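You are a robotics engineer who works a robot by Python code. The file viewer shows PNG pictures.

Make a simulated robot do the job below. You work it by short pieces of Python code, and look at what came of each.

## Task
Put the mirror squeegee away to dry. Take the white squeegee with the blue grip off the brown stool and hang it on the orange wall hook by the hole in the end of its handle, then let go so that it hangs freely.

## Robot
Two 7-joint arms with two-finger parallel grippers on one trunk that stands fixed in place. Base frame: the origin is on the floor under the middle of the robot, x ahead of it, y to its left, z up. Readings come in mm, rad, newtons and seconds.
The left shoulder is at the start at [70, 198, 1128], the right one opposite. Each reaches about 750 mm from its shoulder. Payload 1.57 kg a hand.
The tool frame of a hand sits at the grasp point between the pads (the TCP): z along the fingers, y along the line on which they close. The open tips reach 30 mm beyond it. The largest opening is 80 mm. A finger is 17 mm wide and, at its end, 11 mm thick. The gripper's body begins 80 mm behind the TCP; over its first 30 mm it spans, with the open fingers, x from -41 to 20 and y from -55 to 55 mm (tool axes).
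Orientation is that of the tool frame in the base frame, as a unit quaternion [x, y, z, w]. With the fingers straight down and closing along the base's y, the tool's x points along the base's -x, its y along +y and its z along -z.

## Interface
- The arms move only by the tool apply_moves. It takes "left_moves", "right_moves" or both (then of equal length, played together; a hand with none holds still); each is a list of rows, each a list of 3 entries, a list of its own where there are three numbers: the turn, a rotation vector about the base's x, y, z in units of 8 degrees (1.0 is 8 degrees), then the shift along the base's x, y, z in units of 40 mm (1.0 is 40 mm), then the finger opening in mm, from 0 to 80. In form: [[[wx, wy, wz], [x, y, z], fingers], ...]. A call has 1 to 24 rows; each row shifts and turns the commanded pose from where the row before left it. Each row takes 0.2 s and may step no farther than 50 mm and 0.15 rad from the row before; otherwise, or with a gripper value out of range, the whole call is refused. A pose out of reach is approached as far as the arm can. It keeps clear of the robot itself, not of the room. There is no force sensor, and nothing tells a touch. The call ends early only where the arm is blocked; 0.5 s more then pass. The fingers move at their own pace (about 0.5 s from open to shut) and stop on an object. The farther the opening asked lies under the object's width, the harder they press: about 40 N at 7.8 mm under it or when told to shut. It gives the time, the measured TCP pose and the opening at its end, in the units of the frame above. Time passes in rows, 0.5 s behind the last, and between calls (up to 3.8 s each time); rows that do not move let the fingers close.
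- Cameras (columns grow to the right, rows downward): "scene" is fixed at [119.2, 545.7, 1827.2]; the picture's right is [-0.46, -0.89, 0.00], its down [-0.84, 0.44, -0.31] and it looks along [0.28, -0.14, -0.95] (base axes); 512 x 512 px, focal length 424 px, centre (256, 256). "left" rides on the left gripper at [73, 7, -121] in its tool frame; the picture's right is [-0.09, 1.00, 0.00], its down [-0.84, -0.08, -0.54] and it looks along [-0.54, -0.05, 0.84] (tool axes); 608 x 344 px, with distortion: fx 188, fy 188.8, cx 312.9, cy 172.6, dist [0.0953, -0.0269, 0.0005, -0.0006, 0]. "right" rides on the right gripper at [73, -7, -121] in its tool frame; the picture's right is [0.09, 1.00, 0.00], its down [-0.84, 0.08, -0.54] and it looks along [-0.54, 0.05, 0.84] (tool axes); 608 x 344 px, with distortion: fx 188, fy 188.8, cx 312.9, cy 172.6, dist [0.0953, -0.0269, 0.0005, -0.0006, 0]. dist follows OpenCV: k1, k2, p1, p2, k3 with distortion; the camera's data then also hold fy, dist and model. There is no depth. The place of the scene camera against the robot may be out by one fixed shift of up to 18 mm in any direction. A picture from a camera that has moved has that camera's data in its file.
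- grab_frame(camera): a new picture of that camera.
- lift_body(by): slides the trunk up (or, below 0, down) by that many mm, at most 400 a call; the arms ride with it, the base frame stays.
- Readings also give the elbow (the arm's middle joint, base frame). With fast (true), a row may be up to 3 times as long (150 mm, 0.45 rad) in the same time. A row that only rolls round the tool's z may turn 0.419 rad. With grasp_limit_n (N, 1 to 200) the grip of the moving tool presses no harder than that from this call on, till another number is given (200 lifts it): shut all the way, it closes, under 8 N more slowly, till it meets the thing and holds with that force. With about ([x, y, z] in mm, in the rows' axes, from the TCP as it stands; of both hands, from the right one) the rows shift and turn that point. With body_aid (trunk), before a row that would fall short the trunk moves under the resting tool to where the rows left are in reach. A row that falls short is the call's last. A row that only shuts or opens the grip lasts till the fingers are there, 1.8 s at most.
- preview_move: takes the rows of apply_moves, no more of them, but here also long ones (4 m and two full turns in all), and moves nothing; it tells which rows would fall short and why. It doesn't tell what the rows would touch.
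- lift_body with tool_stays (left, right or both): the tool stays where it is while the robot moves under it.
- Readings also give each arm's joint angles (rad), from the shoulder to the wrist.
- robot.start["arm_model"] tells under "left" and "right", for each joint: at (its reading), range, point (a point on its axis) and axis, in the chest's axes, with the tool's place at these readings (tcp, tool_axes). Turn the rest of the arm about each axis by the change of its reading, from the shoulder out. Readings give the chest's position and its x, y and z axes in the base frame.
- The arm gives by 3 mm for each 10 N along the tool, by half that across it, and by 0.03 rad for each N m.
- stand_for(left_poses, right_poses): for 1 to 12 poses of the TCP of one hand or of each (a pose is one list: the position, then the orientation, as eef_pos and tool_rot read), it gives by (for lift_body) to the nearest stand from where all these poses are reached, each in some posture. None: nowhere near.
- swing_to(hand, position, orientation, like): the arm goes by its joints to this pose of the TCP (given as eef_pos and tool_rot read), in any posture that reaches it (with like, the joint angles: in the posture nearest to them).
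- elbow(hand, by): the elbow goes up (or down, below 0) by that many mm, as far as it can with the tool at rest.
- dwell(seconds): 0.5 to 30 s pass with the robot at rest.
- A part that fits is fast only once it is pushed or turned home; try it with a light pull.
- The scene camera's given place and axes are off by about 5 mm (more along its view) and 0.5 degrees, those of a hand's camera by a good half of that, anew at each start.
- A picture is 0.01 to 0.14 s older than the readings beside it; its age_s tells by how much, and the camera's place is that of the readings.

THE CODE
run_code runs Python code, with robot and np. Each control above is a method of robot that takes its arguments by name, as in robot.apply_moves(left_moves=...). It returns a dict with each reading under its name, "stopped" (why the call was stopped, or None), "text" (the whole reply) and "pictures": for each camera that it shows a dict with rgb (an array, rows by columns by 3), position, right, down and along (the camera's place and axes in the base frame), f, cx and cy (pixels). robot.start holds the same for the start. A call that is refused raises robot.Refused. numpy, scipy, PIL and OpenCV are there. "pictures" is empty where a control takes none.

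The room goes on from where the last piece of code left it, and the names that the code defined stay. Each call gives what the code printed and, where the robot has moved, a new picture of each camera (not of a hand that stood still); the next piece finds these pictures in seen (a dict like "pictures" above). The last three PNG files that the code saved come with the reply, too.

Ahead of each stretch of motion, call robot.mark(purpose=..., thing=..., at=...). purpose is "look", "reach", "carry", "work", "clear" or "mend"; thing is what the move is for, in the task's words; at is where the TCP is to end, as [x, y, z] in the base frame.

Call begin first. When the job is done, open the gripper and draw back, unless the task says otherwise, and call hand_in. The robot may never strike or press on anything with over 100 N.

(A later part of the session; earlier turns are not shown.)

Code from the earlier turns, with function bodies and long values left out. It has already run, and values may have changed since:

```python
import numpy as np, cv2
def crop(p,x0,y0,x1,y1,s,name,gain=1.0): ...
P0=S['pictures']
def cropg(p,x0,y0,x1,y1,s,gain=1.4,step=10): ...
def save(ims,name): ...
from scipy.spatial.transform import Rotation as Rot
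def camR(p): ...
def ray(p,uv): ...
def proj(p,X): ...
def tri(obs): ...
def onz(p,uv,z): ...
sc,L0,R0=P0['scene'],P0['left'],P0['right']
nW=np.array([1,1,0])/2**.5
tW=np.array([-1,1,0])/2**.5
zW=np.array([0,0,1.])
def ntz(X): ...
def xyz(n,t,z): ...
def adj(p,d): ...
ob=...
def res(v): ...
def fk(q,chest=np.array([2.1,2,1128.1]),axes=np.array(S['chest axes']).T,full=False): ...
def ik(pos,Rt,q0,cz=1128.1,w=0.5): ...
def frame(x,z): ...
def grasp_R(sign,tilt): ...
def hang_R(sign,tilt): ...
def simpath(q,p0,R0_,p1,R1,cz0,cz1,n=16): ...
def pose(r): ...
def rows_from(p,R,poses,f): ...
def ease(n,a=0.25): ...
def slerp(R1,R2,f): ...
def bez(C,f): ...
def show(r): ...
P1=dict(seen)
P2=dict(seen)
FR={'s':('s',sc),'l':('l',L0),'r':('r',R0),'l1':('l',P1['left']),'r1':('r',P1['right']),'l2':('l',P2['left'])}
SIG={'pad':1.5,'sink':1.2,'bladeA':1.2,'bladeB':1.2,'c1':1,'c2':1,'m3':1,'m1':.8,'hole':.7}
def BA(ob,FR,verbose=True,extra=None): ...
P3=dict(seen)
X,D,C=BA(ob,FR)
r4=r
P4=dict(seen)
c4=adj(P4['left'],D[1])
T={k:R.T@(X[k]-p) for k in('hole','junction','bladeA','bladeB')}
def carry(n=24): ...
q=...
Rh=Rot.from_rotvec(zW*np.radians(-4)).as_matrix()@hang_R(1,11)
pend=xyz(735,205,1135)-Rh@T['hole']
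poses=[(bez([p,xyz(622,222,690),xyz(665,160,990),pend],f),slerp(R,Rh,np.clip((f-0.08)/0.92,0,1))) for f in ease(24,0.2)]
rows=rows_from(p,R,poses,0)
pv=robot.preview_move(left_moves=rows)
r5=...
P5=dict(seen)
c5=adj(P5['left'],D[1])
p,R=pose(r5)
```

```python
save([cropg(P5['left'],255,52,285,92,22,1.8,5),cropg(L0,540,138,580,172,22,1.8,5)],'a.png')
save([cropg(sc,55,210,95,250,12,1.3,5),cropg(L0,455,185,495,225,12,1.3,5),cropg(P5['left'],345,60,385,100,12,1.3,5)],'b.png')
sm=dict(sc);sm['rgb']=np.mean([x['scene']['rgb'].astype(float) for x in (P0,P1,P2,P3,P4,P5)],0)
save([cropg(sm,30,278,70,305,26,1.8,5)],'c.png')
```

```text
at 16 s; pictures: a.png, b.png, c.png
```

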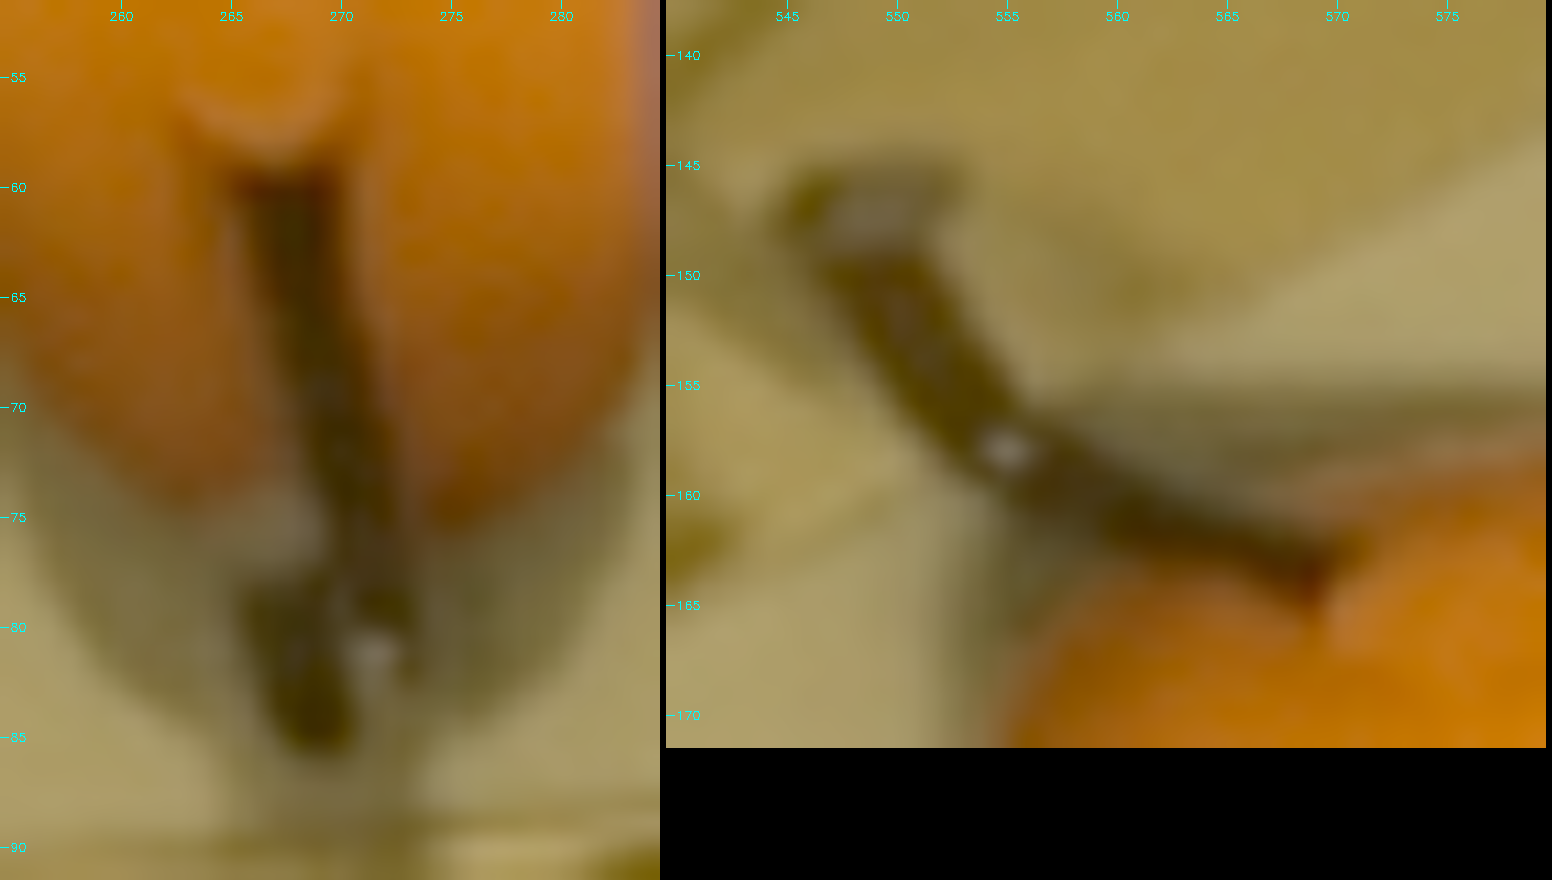

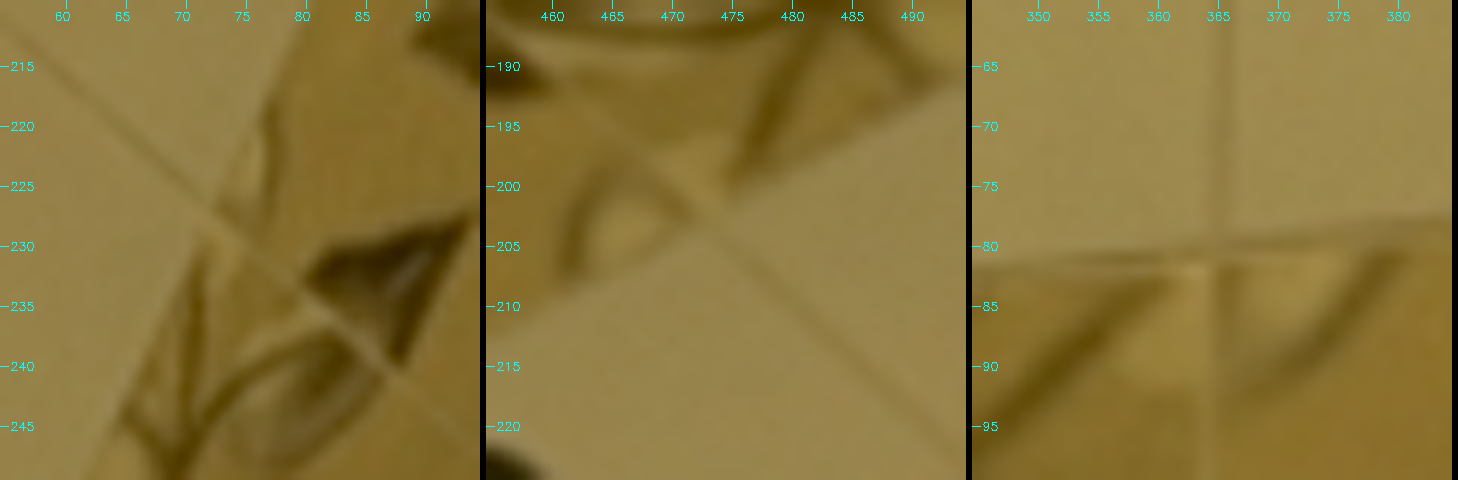

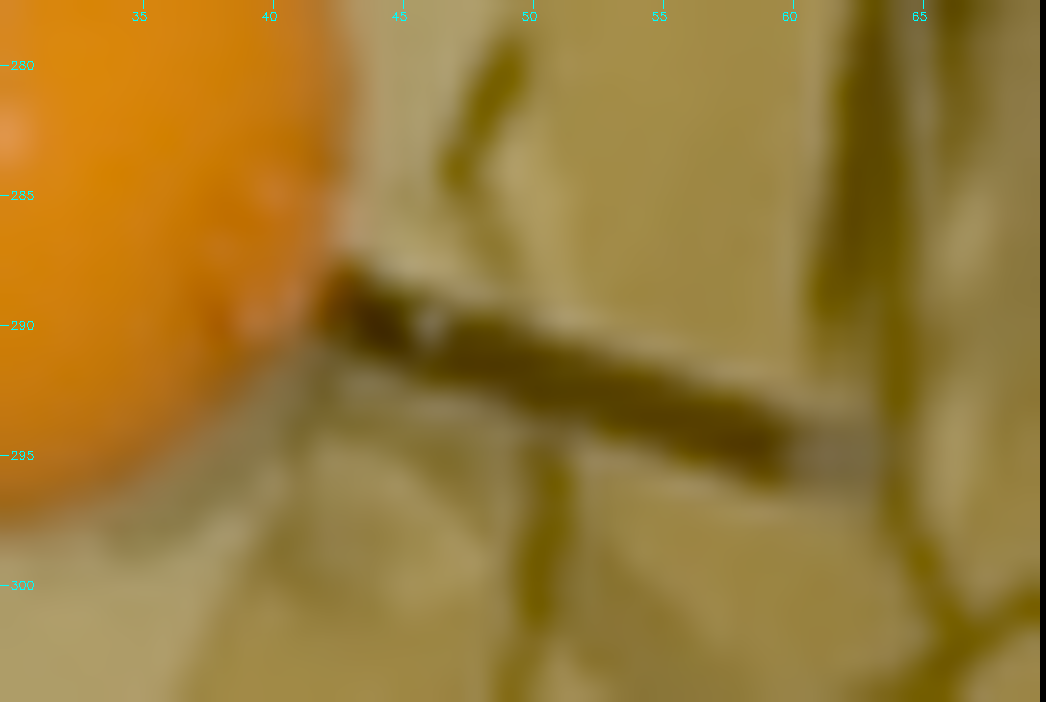

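```python
FR['l5']=('l',P5['left'])
ob['tip']=dict(s=(61.5,295),l=(549.5,147),l5=(267.2,75.7))
ob['pad']['l5']=(267.5,53.7)
ob['root']=dict(l=(569.8,163.7),l5=(267.4,59.3))
ob['B1']=dict(s=(46,290.3),l=(554.5,158.5),l5=(271.8,81.3))
ob['seam']=dict(s=(72.2,227.3),l=(473,202.8),l5=(364.7,80.6))
SIG.update(root=.8,B1=1.0,pad=2)
X,D,C=BA(ob,FR)
t0=np.mean([ntz(X[k])[1] for k in('tip','root','B1')]);print(t0)
def ont(c,uv,t):
    o,d=ray(c,uv);return ntz(o+d*(t-o@tW)/(d@tW))
def onn(c,uv,n):
    o,d=ray(c,uv);return ntz(o+d*(n-o@nW)/(d@nW))
for uv in[(549.5,147),(546,147.8),(548.5,151),(551,154.5),(554.5,158.5),(560,160.7),(565,162.3)]: print('L0',uv,ont(C['l'],uv,t0))
for n in(810,815,820,825): print('B2',onn(C['l5'],(269,84),n),proj(C['l'],xyz(*onn(C['l5'],(269,84),n))),proj(C['s'],xyz(*onn(C['l5'],(269,84),n))))
p,R=pose(r5)
Hc,e=tri([(C['l5'],(301.8,56)),(C['s'],(110.5,284.7))]);print('hole',ntz(Hc),e,R.T@(Hc-p))
for uv in[(292.3,55.5),(311.2,56.5),(301,44.5),(302.8,67.5),(300.5,32)]: print(uv,onn(C['l5'],uv,ntz(Hc)[0]))
```

```text
19.69951667434004
[[13.983 -0.124 18.185 -0.01  -0.     0.009]
 [-0.521  2.061  1.628 -0.003  0.002  0.   ]
 [ 0.146 -0.018 -1.075  0.001  0.001 -0.003]]
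hole [204.  679.4 503.8] [624.7 336.2 503.8] [1.7 1.4 3.2] {'s': 0.3, 'l': 0.2, 'r': 0.1, 'l1': 0.1, 'r1': 0.0, 'l2': 0.3, 'l3': 0.1}
junction [278.1 595.  515.1] [617.4 224.1 515.1] [1.6 1.1 2.1] {'s': 0.4, 'l': 0.1, 'r': 0.3, 'l1': 0.2, 'r1': 0.2, 'l2': 0.4, 'l3': 0.2}
bladeA [419.9 577.  480.5] [704.9 111.  480.5] [2.6 3.1 6.3] {'s': 0.4, 'l': 0.5, 'r': 0.7, 'l1': 0.3, 'r1': 0.7}
bladeB [271.2 447.1 507.7] [507.9 124.3 507.7] [2.1 2.6 5.6] {'s': 0.2, 'l': 0.6, 'r': 0.4, 'l1': 0.5, 'r1': 0.1}
tip [ 400.   743.2 1129.5] [ 808.4  242.7 1129.5] [1.9 1.7 1.7] {'s': 0.2, 'l': 0.2, 'l5': 0.2}
pad [ 426.   769.5 1154.9] [ 845.3  242.9 1154.9] [2.8 2.8 2.3] {'s': 0.3, 'l': 0.5, 'l5': 0.5}
fA [556.6 243.2   0.1] [ 565.6 -221.6    0.1] [3.2 2.8 1. ] {'s': 0.6, 'l': 0.7, 'r': 0.6}
fB [344.   33.4   0. ] [ 266.9 -219.6    0. ] [3.3 2.9 1. ] {'s': 0.4, 'l': 0.5, 'r': 0.2}
fC [134.6 242.3  -0. ] [266.5  76.1  -0. ] [3.  3.1 1. ] {'s': 0.6, 'l': 0.6}
fD [755.8 438.6   0. ] [ 844.6 -224.3    0. ] [3.3 3.  1. ] {'s': 0.2, 'l': 0.8, 'r': 0.3}
sink [351.6 836.8 815.6] [840.4 343.1 815.6] [3.2 5.3 9.7] {'s': 0.4, 'l': 0.4}
scr [190.5 169.8 244.5] [254.8 -14.6 244.5] [2.7 2.5 8.5] {'s': 0.3, 'r': 0.3}
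m1 [270.2 742.  489.5] [715.7 333.6 489.5] [1.6 1.9 3.8] {'l2': 0.3, 'l1': 0.1, 'r1': 0.5, 'l': 0.4, 'r': 0.5, 's': 0.1, 'l3': 0.3}
m3 [361.6 650.6 489.5] [715.7 204.3 489.5] [2.  1.3 3.2] {'l2': 0.9, 's': 0.2, 'l1': 0.3, 'r1': 0.5, 'l3': 0.4}
m4 [260.1 541.2 491.4] [566.6 198.8 491.4] [1.6 1.8 3.9] {'l2': 0.3, 's': 0.4, 'l3': 0.1}
c1 [428.4 708.  489.5] [803.5 197.7 489.5] [2.4 1.5 3.2] {'l2': 1.0, 's': 0.8, 'l1': 0.6, 'r1': 0.4, 'l3': 0.8}
c2 [439.  666.6 487.9] [781.8 160.9 487.9] [2.4 1.3 3.1] {'l2': 0.1, 's': 0.6, 'l1': 0.7, 'r1': 0.8, 'l3': 0.3}
root [ 417.7  761.1 1147.8] [ 833.5  242.8 1147.8] [2.1 2.1 1.7] {'l': 0.2, 'l5': 0.2}
B1 [ 421.4  764.3 1126.2] [ 838.4  242.4 1126.2] [2.2 2.1 1.9] {'s': 0.2, 'l': 0.4, 'l5': 0.2}
seam [ 510.7  688.5 1117.9] [ 848.   125.7 1117.9] [2.5 1.4 1.6] {'s': 0.1, 'l': 0.2, 'l5': 0.1}
242.64237299420367
L0 (549.5, 147) [ 807.458  242.642 1129.928]
L0 (546, 147.8) [ 815.378  242.642 1122.025]
L0 (548.5, 151) [ 822.933  242.642 1122.769]
L0 (551, 154.5) [ 831.691  242.642 1123.121]
L0 (554.5, 158.5) [ 840.734  242.642 1124.87 ]
L0 (560, 160.7) [ 839.374  242.642 1133.035]
L0 (565, 162.3) [ 836.682  242.642 1140.651]
B2 [ 810.     242.381 1121.917] [544.29  145.756] [ 62.864 295.507]
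B2 [ 815.     243.128 1122.218] [546.439 147.481] [ 59.831 295.034]
B2 [ 820.     243.874 1122.52 ] [548.57  149.194] [ 56.797 294.56 ]
B2 [ 825.     244.621 1122.821] [550.682 150.896] [ 53.762 294.087]
hole [ 736.926  204.571 1133.129] [0.592 0.592] [64.683  0.597 39.831]
(292.3, 55.5) [ 736.926  211.845 1133.824]
(311.2, 56.5) [ 736.926  198.497 1132.268]
(301, 44.5) [ 736.926  204.969 1139.642]
(302.8, 67.5) [ 736.926  205.212 1126.137]
(300.5, 32) [ 736.926  204.522 1146.441]
at 16 s; pictures: none, as the robot has not moved
```

```python
Th=R.T@(Hc-p)
Rh2=Rot.from_rotvec(zW*np.radians(-6)).as_matrix()@hang_R(1,11)
Ht=xyz(793,242.6,1128.5)
tgt=Ht-Rh2@Th
H0=p+R@Th
poses=[]
for f in ease(7,0.35):
    RR=slerp(R,Rh2,f);poses.append((bez([H0,xyz(765,240,1130),Ht],f)-RR@Th,RR))
rows=rows_from(p,R,poses,0)
robot.mark(purpose='carry',thing='white squeegee to the orange wall hook',at=tgt.tolist())
r=robot.apply_moves(left_moves=rows);show(r);r6=r
p,R=pose(r);print(ntz(p+R@Th))
```

```text
stopped None p [ 366.6  713.8 1057.6] ntz [ 763.958  245.507 1057.6  ] gap 26.4 q [1.684, 2.075, -1.51, 1.45, -0.855, -0.056, -0.799] elbow [286. 321. 937.] chest [1.3, 2.5, 947.4]
[[-0.148  0.624  0.768]
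 [-0.119 -0.782  0.612]
 [ 0.982 -0.001  0.19 ]]
[ 790.558  241.856 1128.663]
at 18 s; pictures: scene, left
```

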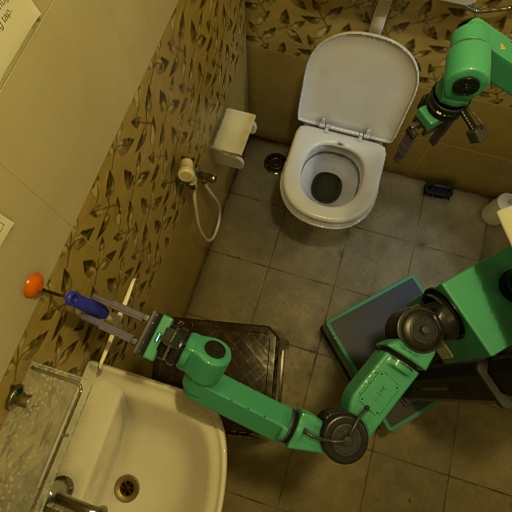

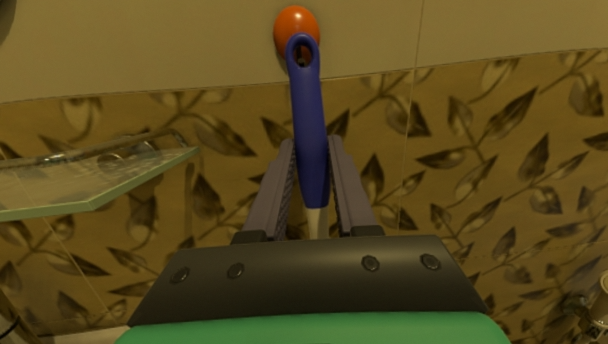

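```python
P6=dict(seen)
save([cropg(P6['left'],270,15,340,95,12,1.6,5)],'a.png')
save([cropg(P6['scene'],15,260,125,330,11,1.5,5)],'b.png')
c6=adj(P6['left'],D[1])
print('tip',proj(c6,X['tip']),'B2',proj(c6,xyz(813,242.7,1122)),'B1',proj(c6,X['B1']),'root',proj(c6,X['root']),'hole',proj(c6,p+R@Th),proj(C['s'],p+R@Th))
```

```text
tip [302.617  59.104] B2 [303.41   70.942] B1 [301.889  69.137] root [298.781  39.233] hole [305.065  55.837] [ 72.07  297.704]
at 18 s; pictures: a.png, b.png
```

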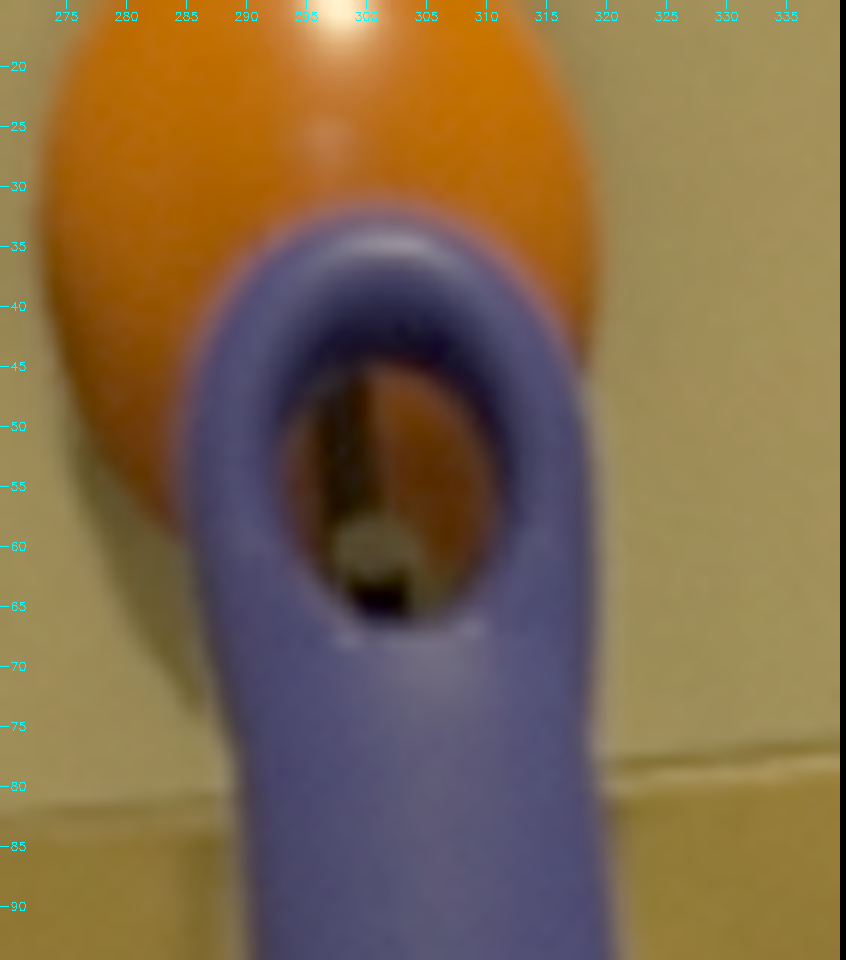

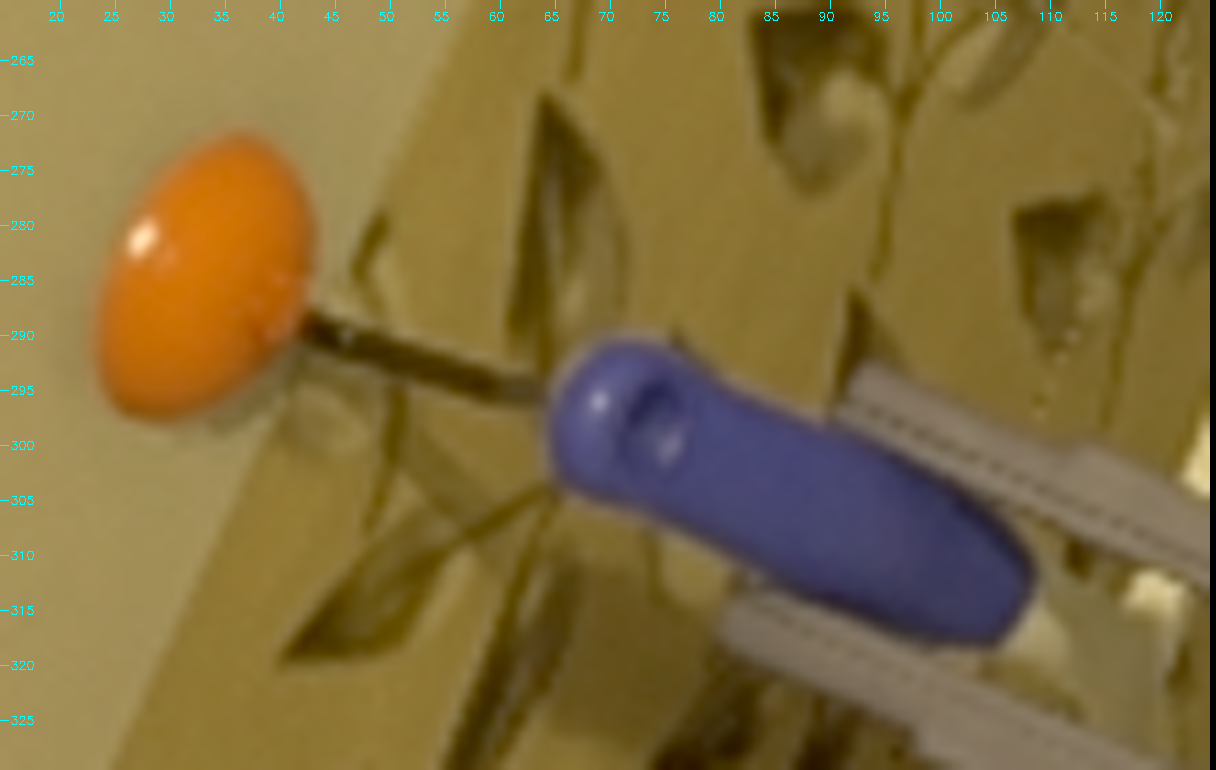

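```python
q=np.array(r6['left_joint angles']);ch=np.array(r6['chest position'])
def jac(q):
    p0,R0_=fk(q,ch);J=[]
    for i in range(7):
        d=np.zeros(7);d[i]=1e-5;p1,R1=fk(q+d,ch);J.append(np.r_[(p1-p0)/1e-5/300,Rot.from_matrix(R1@R0_.T).as_rotvec()/1e-5])
    return np.array(J).T
print(np.linalg.svd(jac(q))[1],np.linalg.svd(jac(np.array(r5['left_joint angles'])))[1])
FR['l6']=('l',P6['left'])
ob['tip']['l6']=(300.7,60.0)
X,D,C=BA(ob,FR,False)
print(ntz(X['tip']),ntz(X['B1']),ntz(C['l6']['position']))
Hc6,e=tri([(C['l6'],(301.8,56)),(C['s'],(72,297.8))]);print('hole',ntz(Hc6),e,R.T@(Hc6-p),'tip-hole',ntz(X['tip']-Hc6))
Th=R.T@(Hc6-p);tip=ntz(X['tip'])
path=[(-11,0,-0.5),(-5,0,-1.0),(-1,0,-2.0),(3,0,-4.0),(7,0,-6),(11,0,-6.8),(15,0,-7)]
poses=[(xyz(*(tip+np.array(d)))-R@Th,R) for d in path]
rows=rows_from(p,R,poses,0)
qq=q.copy()
pf,Rf=fk(q,ch)
for pp,RR in poses:
    qq,e=ik(pf+pp-p,Rf,qq,947.4,w=2);print(qq,e)
print(robot.preview_move(left_moves=rows)['text'])
```

```text
[3.063 2.516 1.443 0.623 0.408 0.108] [2.974 2.294 1.528 0.589 0.452 0.205]
[ 809.577  243.128 1129.118] [ 839.577  242.717 1125.833] [ 631.785  252.846 1103.117]
hole [ 791.47   242.812 1128.765] [0.404 0.404] [64.631 -0.455 40.636] tip-hole [18.107  0.316  0.353]
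[ 1.73   2.045 -1.532  1.409 -0.868 -0.036 -0.812] 0.011562545252108949
[ 1.77   2.02  -1.554  1.376 -0.878 -0.023 -0.823] 0.010495583507391371
[ 1.807  2.004 -1.576  1.354 -0.886 -0.013 -0.832] 0.009697973159211549
[ 1.857  1.988 -1.609  1.332 -0.896 -0.004 -0.845] 0.01354284975765909
[ 1.911  1.974 -1.646  1.31  -0.904  0.006 -0.86 ] 0.01529034879435795
[ 1.958  1.959 -1.676  1.287 -0.909  0.016 -0.875] 0.013580392658567931
[ 2.002  1.943 -1.705  1.263 -0.91   0.026 -0.89 ] 0.013266176961577373
every row is in reach
at 18 s; pictures: scene
```

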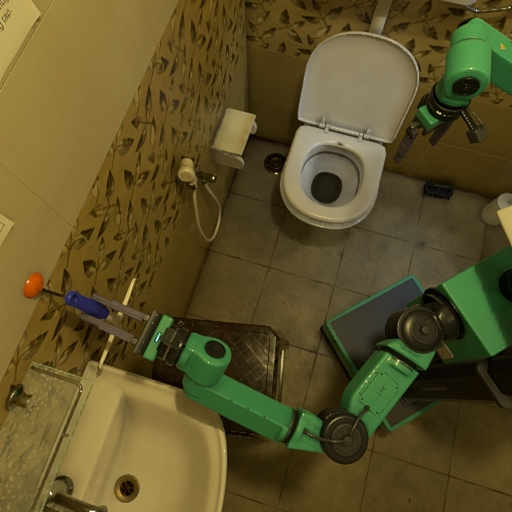

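```python
path=[(-13,0,-0.4),(-8,0,-0.8),(-4,0,-1.4),(-1,0,-2.2),(1,0,-3.0)]
poses=[(xyz(*(tip+np.array(d)))-R@Th,R) for d in path]
rows=rows_from(p,R,poses,0)
robot.mark(purpose='carry',thing='white squeegee onto the orange wall hook',at=(xyz(*(tip+np.array([15,0,-10])))-R@Th).tolist())
r=robot.apply_moves(left_moves=rows);show(r);r7=r
p,R=pose(r);print(ntz(p+R@Th)-tip)
```

```text
stopped None p [ 379.7  729.5 1056.5] ntz [ 784.323  247.346 1056.5  ] gap 26.4 q [1.831, 1.99, -1.59, 1.335, -0.895, -0.009, -0.833] elbow [307. 314. 927.] chest [1.5, 2.7, 947.4]
[[-0.149  0.626  0.766]
 [-0.12  -0.78   0.614]
 [ 0.982  0.     0.191]]
[ 2.175  1.672 -1.416]
at 19 s; pictures: scene, left
```

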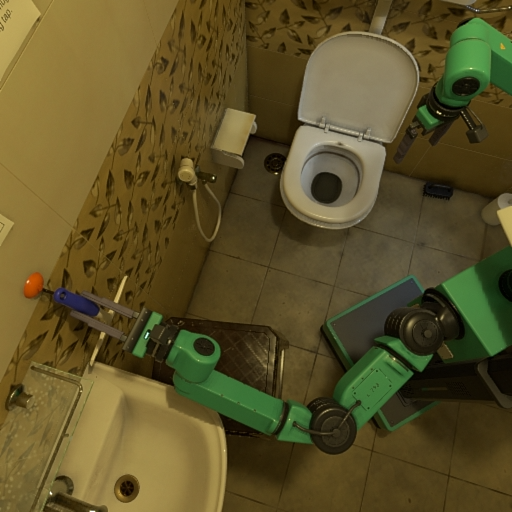

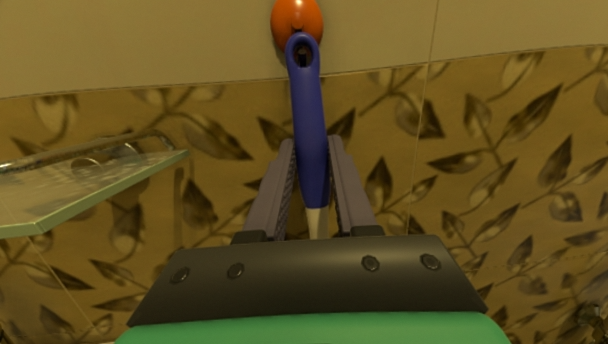

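```python
P7=dict(seen)
save([cropg(P7['left'],270,15,340,95,12,1.8,5)],'a.png')
save([cropg(P7['scene'],15,260,125,330,11,1.5,5)],'b.png')
```

```text
at 19 s; pictures: a.png, b.png
```

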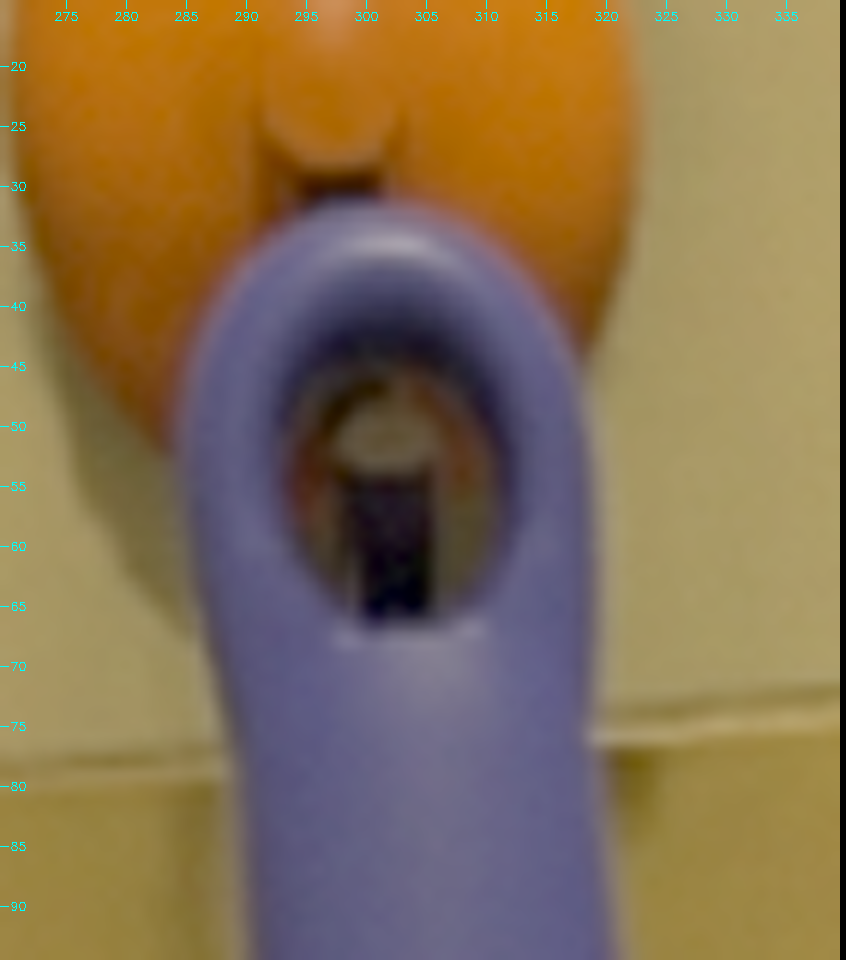

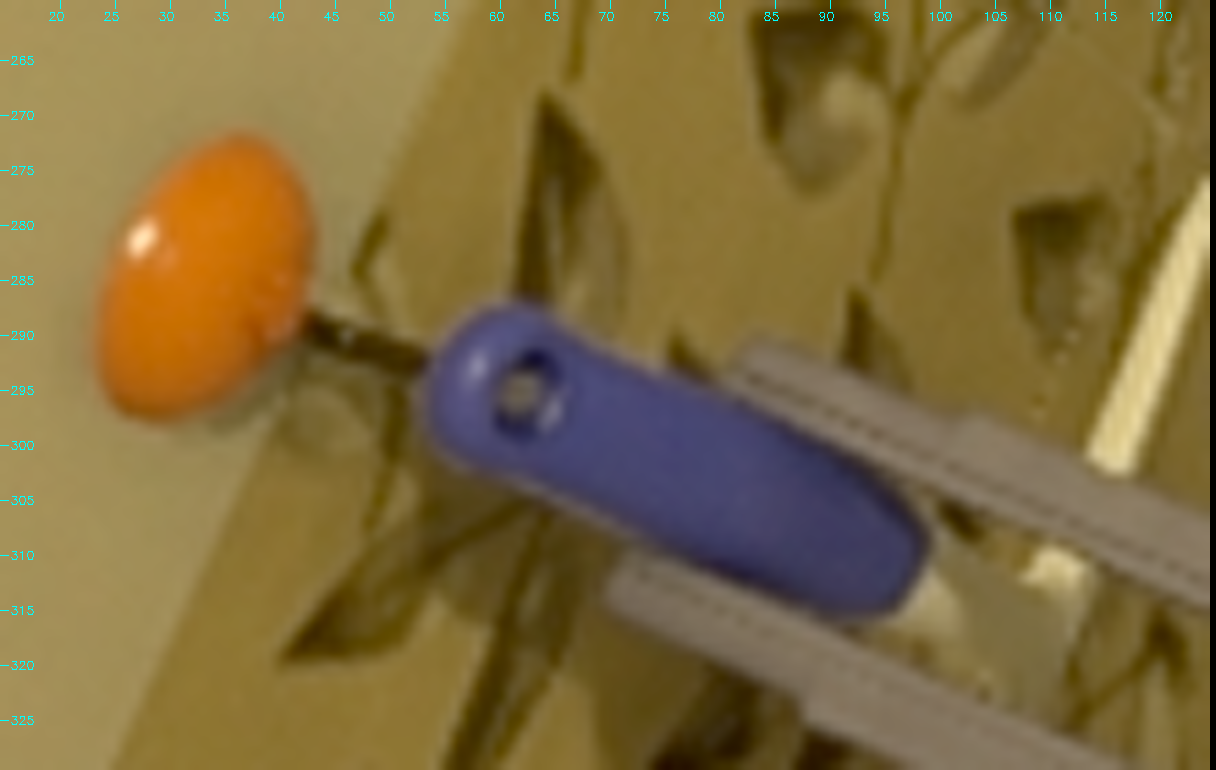

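```python
path=[(2,0,-1.6),(4.5,0,-3),(7.5,0,-3.8),(10.5,0,-4.2),(12,0,-5.3),(12.3,0,-6.7)]
poses=[(p+xyz(*d),R) for d in path]
rows=rows_from(p,R,poses,0)
robot.mark(purpose='carry',thing='white squeegee onto the orange wall hook',at=poses[-1][0].tolist())
r=robot.apply_moves(left_moves=rows);show(r);r8=r
p,R=pose(r);print(ntz(p+R@Th)-tip)
```

```text
stopped None p [ 388.7  737.7 1049.8] ntz [ 796.485  246.78  1049.8  ] gap 26.4 q [2.021, 1.948, -1.717, 1.265, -0.925, 0.024, -0.885] elbow [320. 303. 914.] chest [1.5, 2.7, 947.4]
[[-0.149  0.625  0.766]
 [-0.121 -0.781  0.613]
 [ 0.981 -0.001  0.191]]
[14.287  0.974 -8.101]
at 21 s; pictures: scene, left
```

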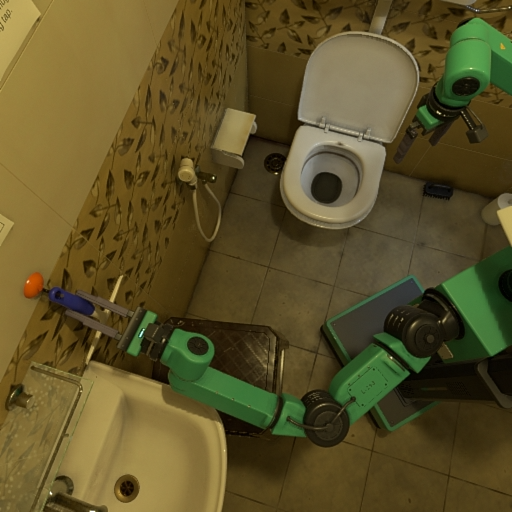

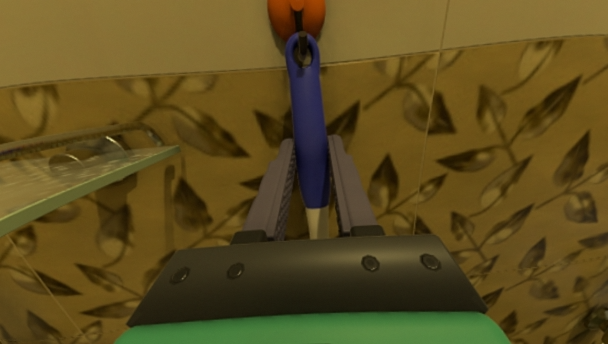

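```python
P8=dict(seen)
save([cropg(P8['left'],270,10,340,90,12,1.8,5)],'a.png')
save([cropg(P8['scene'],15,260,125,330,11,1.5,5)],'b.png')
```

```text
at 21 s; pictures: a.png, b.png
```

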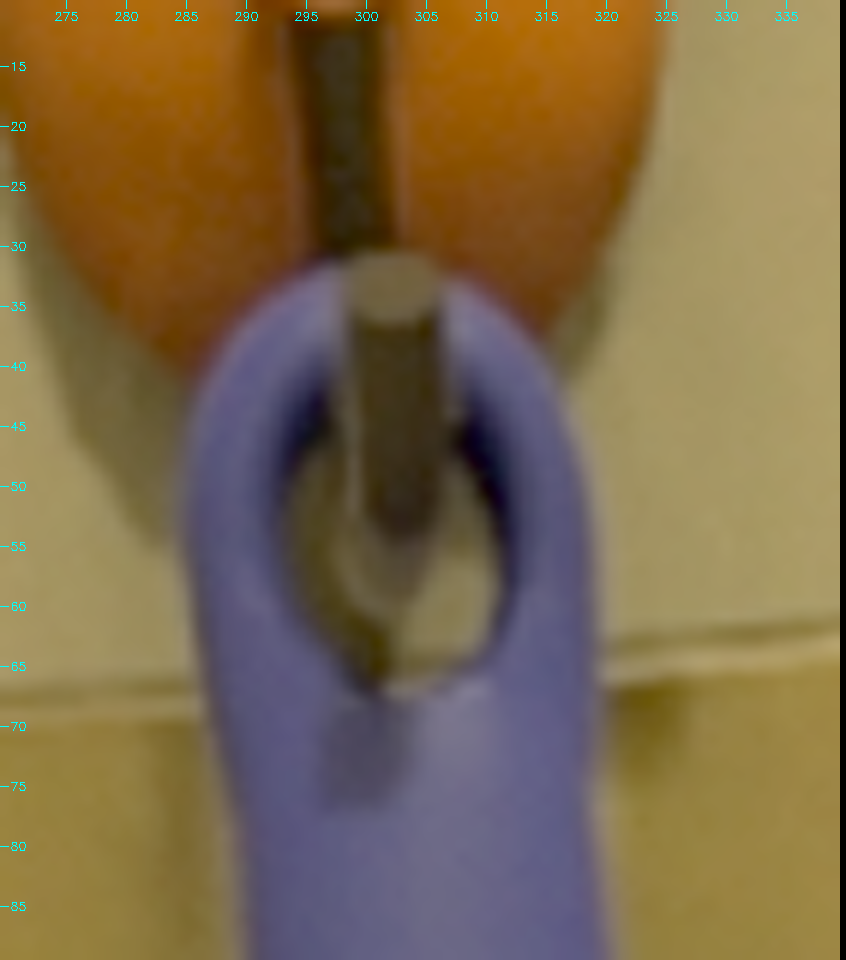

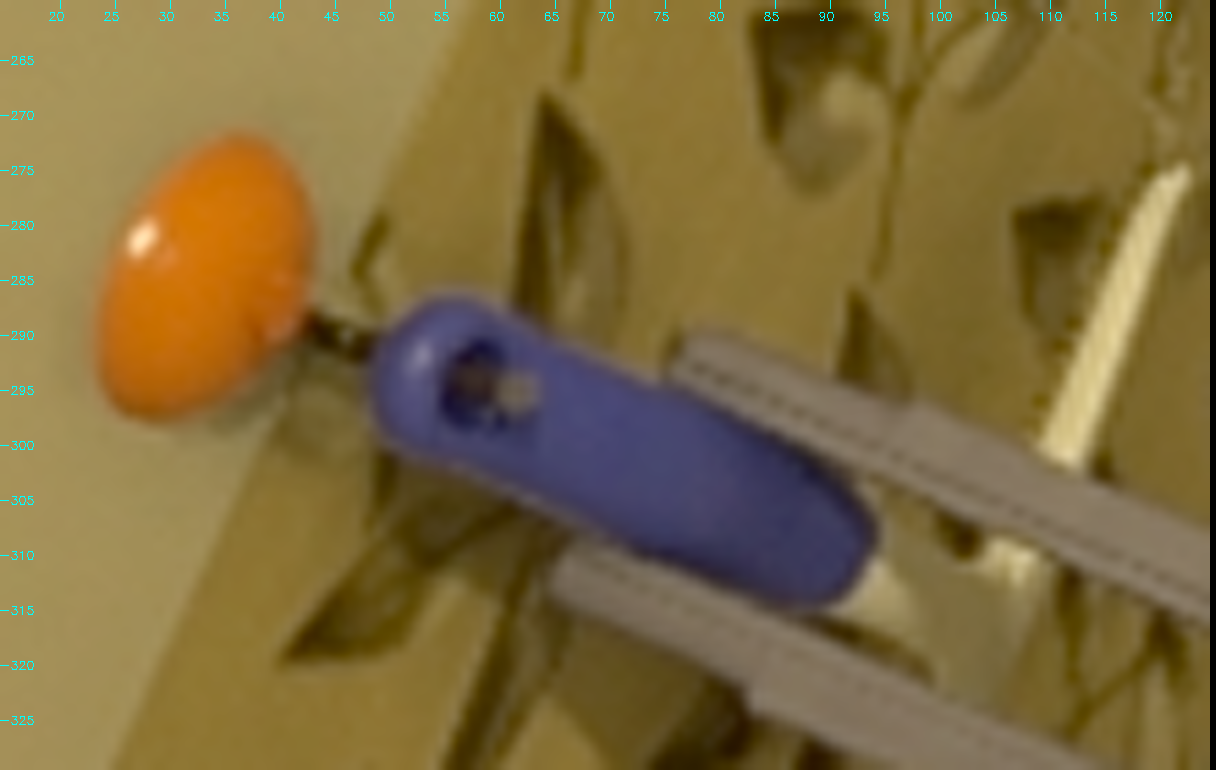

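```python
back=p+xyz(-140,-10,-10)
robot.mark(purpose='clear',thing='white squeegee on the orange wall hook',at=back.tolist())
Z=[0,0,0]
rows=[[Z,[0,0,-1.5/40],0],[Z,Z,32],[Z,Z,45],[Z,Z,62]]
rows+=rows_from(p,R,[(p+(back-p)*f,R) for f in ease(8,0.4)],[72,80,80,80,80,80,80,80])
r=robot.apply_moves(left_moves=rows);show(r);r9=r
```

```text
stopped None p [ 297.2  631.  1035.7] ntz [ 656.337  236.032 1035.7  ] gap 80.0 q [1.588, 2.506, -1.536, 1.969, -0.827, -0.199, -0.759] elbow [180. 344. 945.] chest [1.1, 1.4, 946.6]
[[-0.145  0.626  0.766]
 [-0.121 -0.78   0.614]
 [ 0.982 -0.004  0.189]]
at 24 s; pictures: scene, left
```

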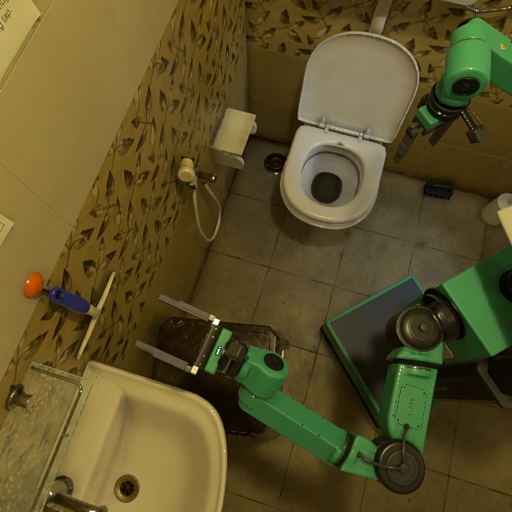

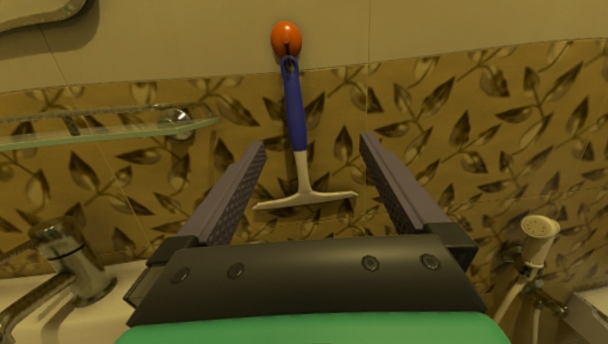

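```python
P9=dict(seen)
a=robot.grab_frame(camera='left')['pictures']['left']
b=robot.grab_frame(camera='scene')['pictures']['scene']
save([cropg(P9['left'],240,10,370,220,4,1.6,20),cropg(a,240,10,370,220,4,1.6,20),cropg(a,268,30,312,95,12,1.8,10)],'a.png')
save([cropg(P9['scene'],15,255,135,375,6,1.5,20),cropg(b,15,255,135,375,6,1.5,20)],'b.png')
```

```text
at 24 s; pictures: a.png, b.png
```

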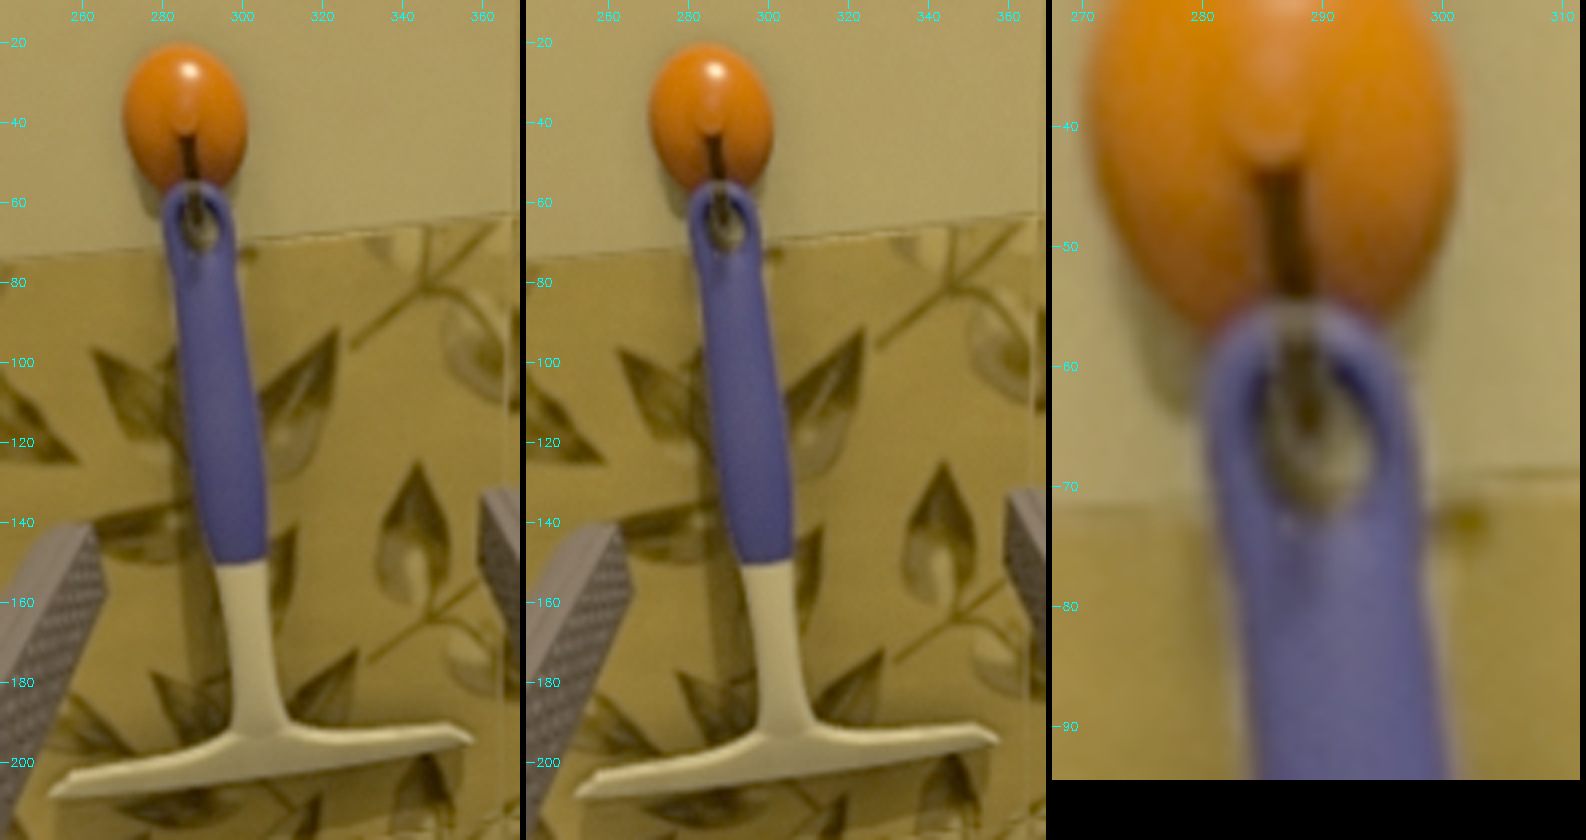

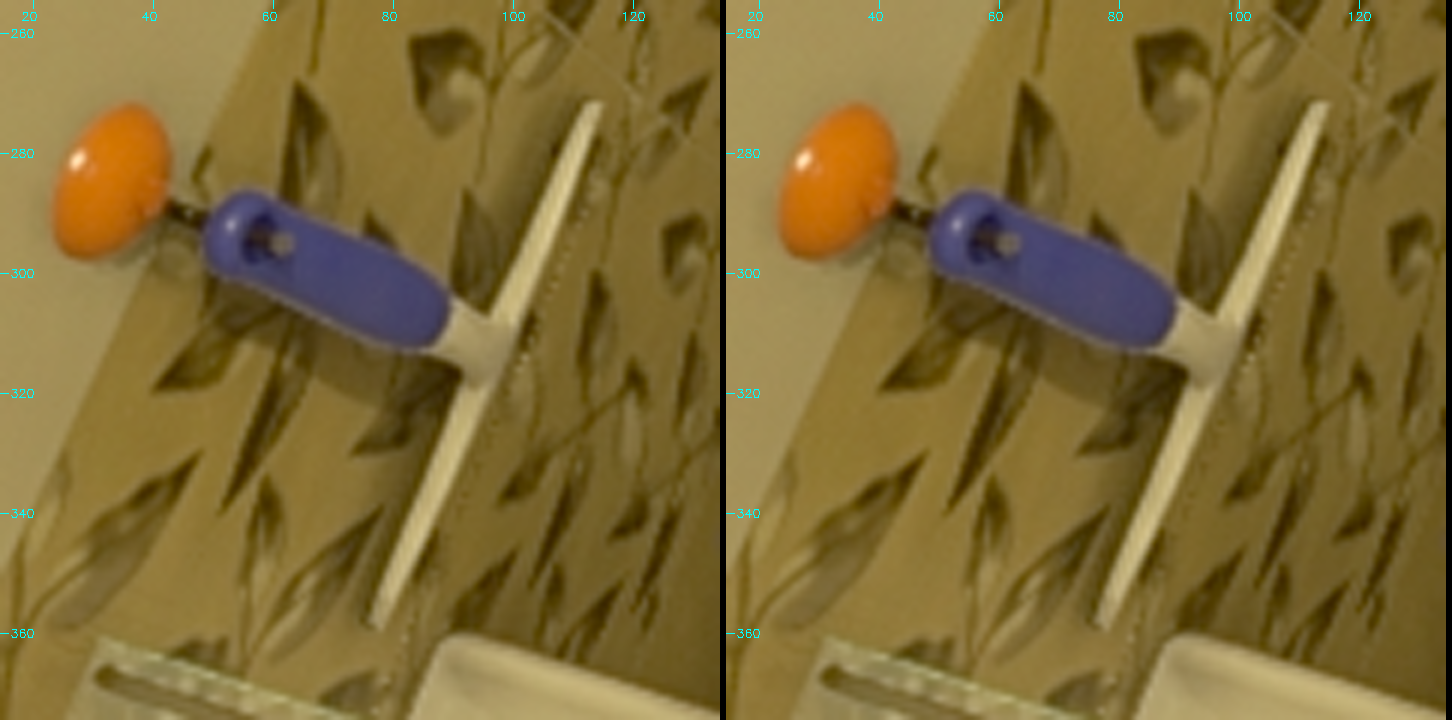

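Request:
hand_in()

```text
Handed in.
```

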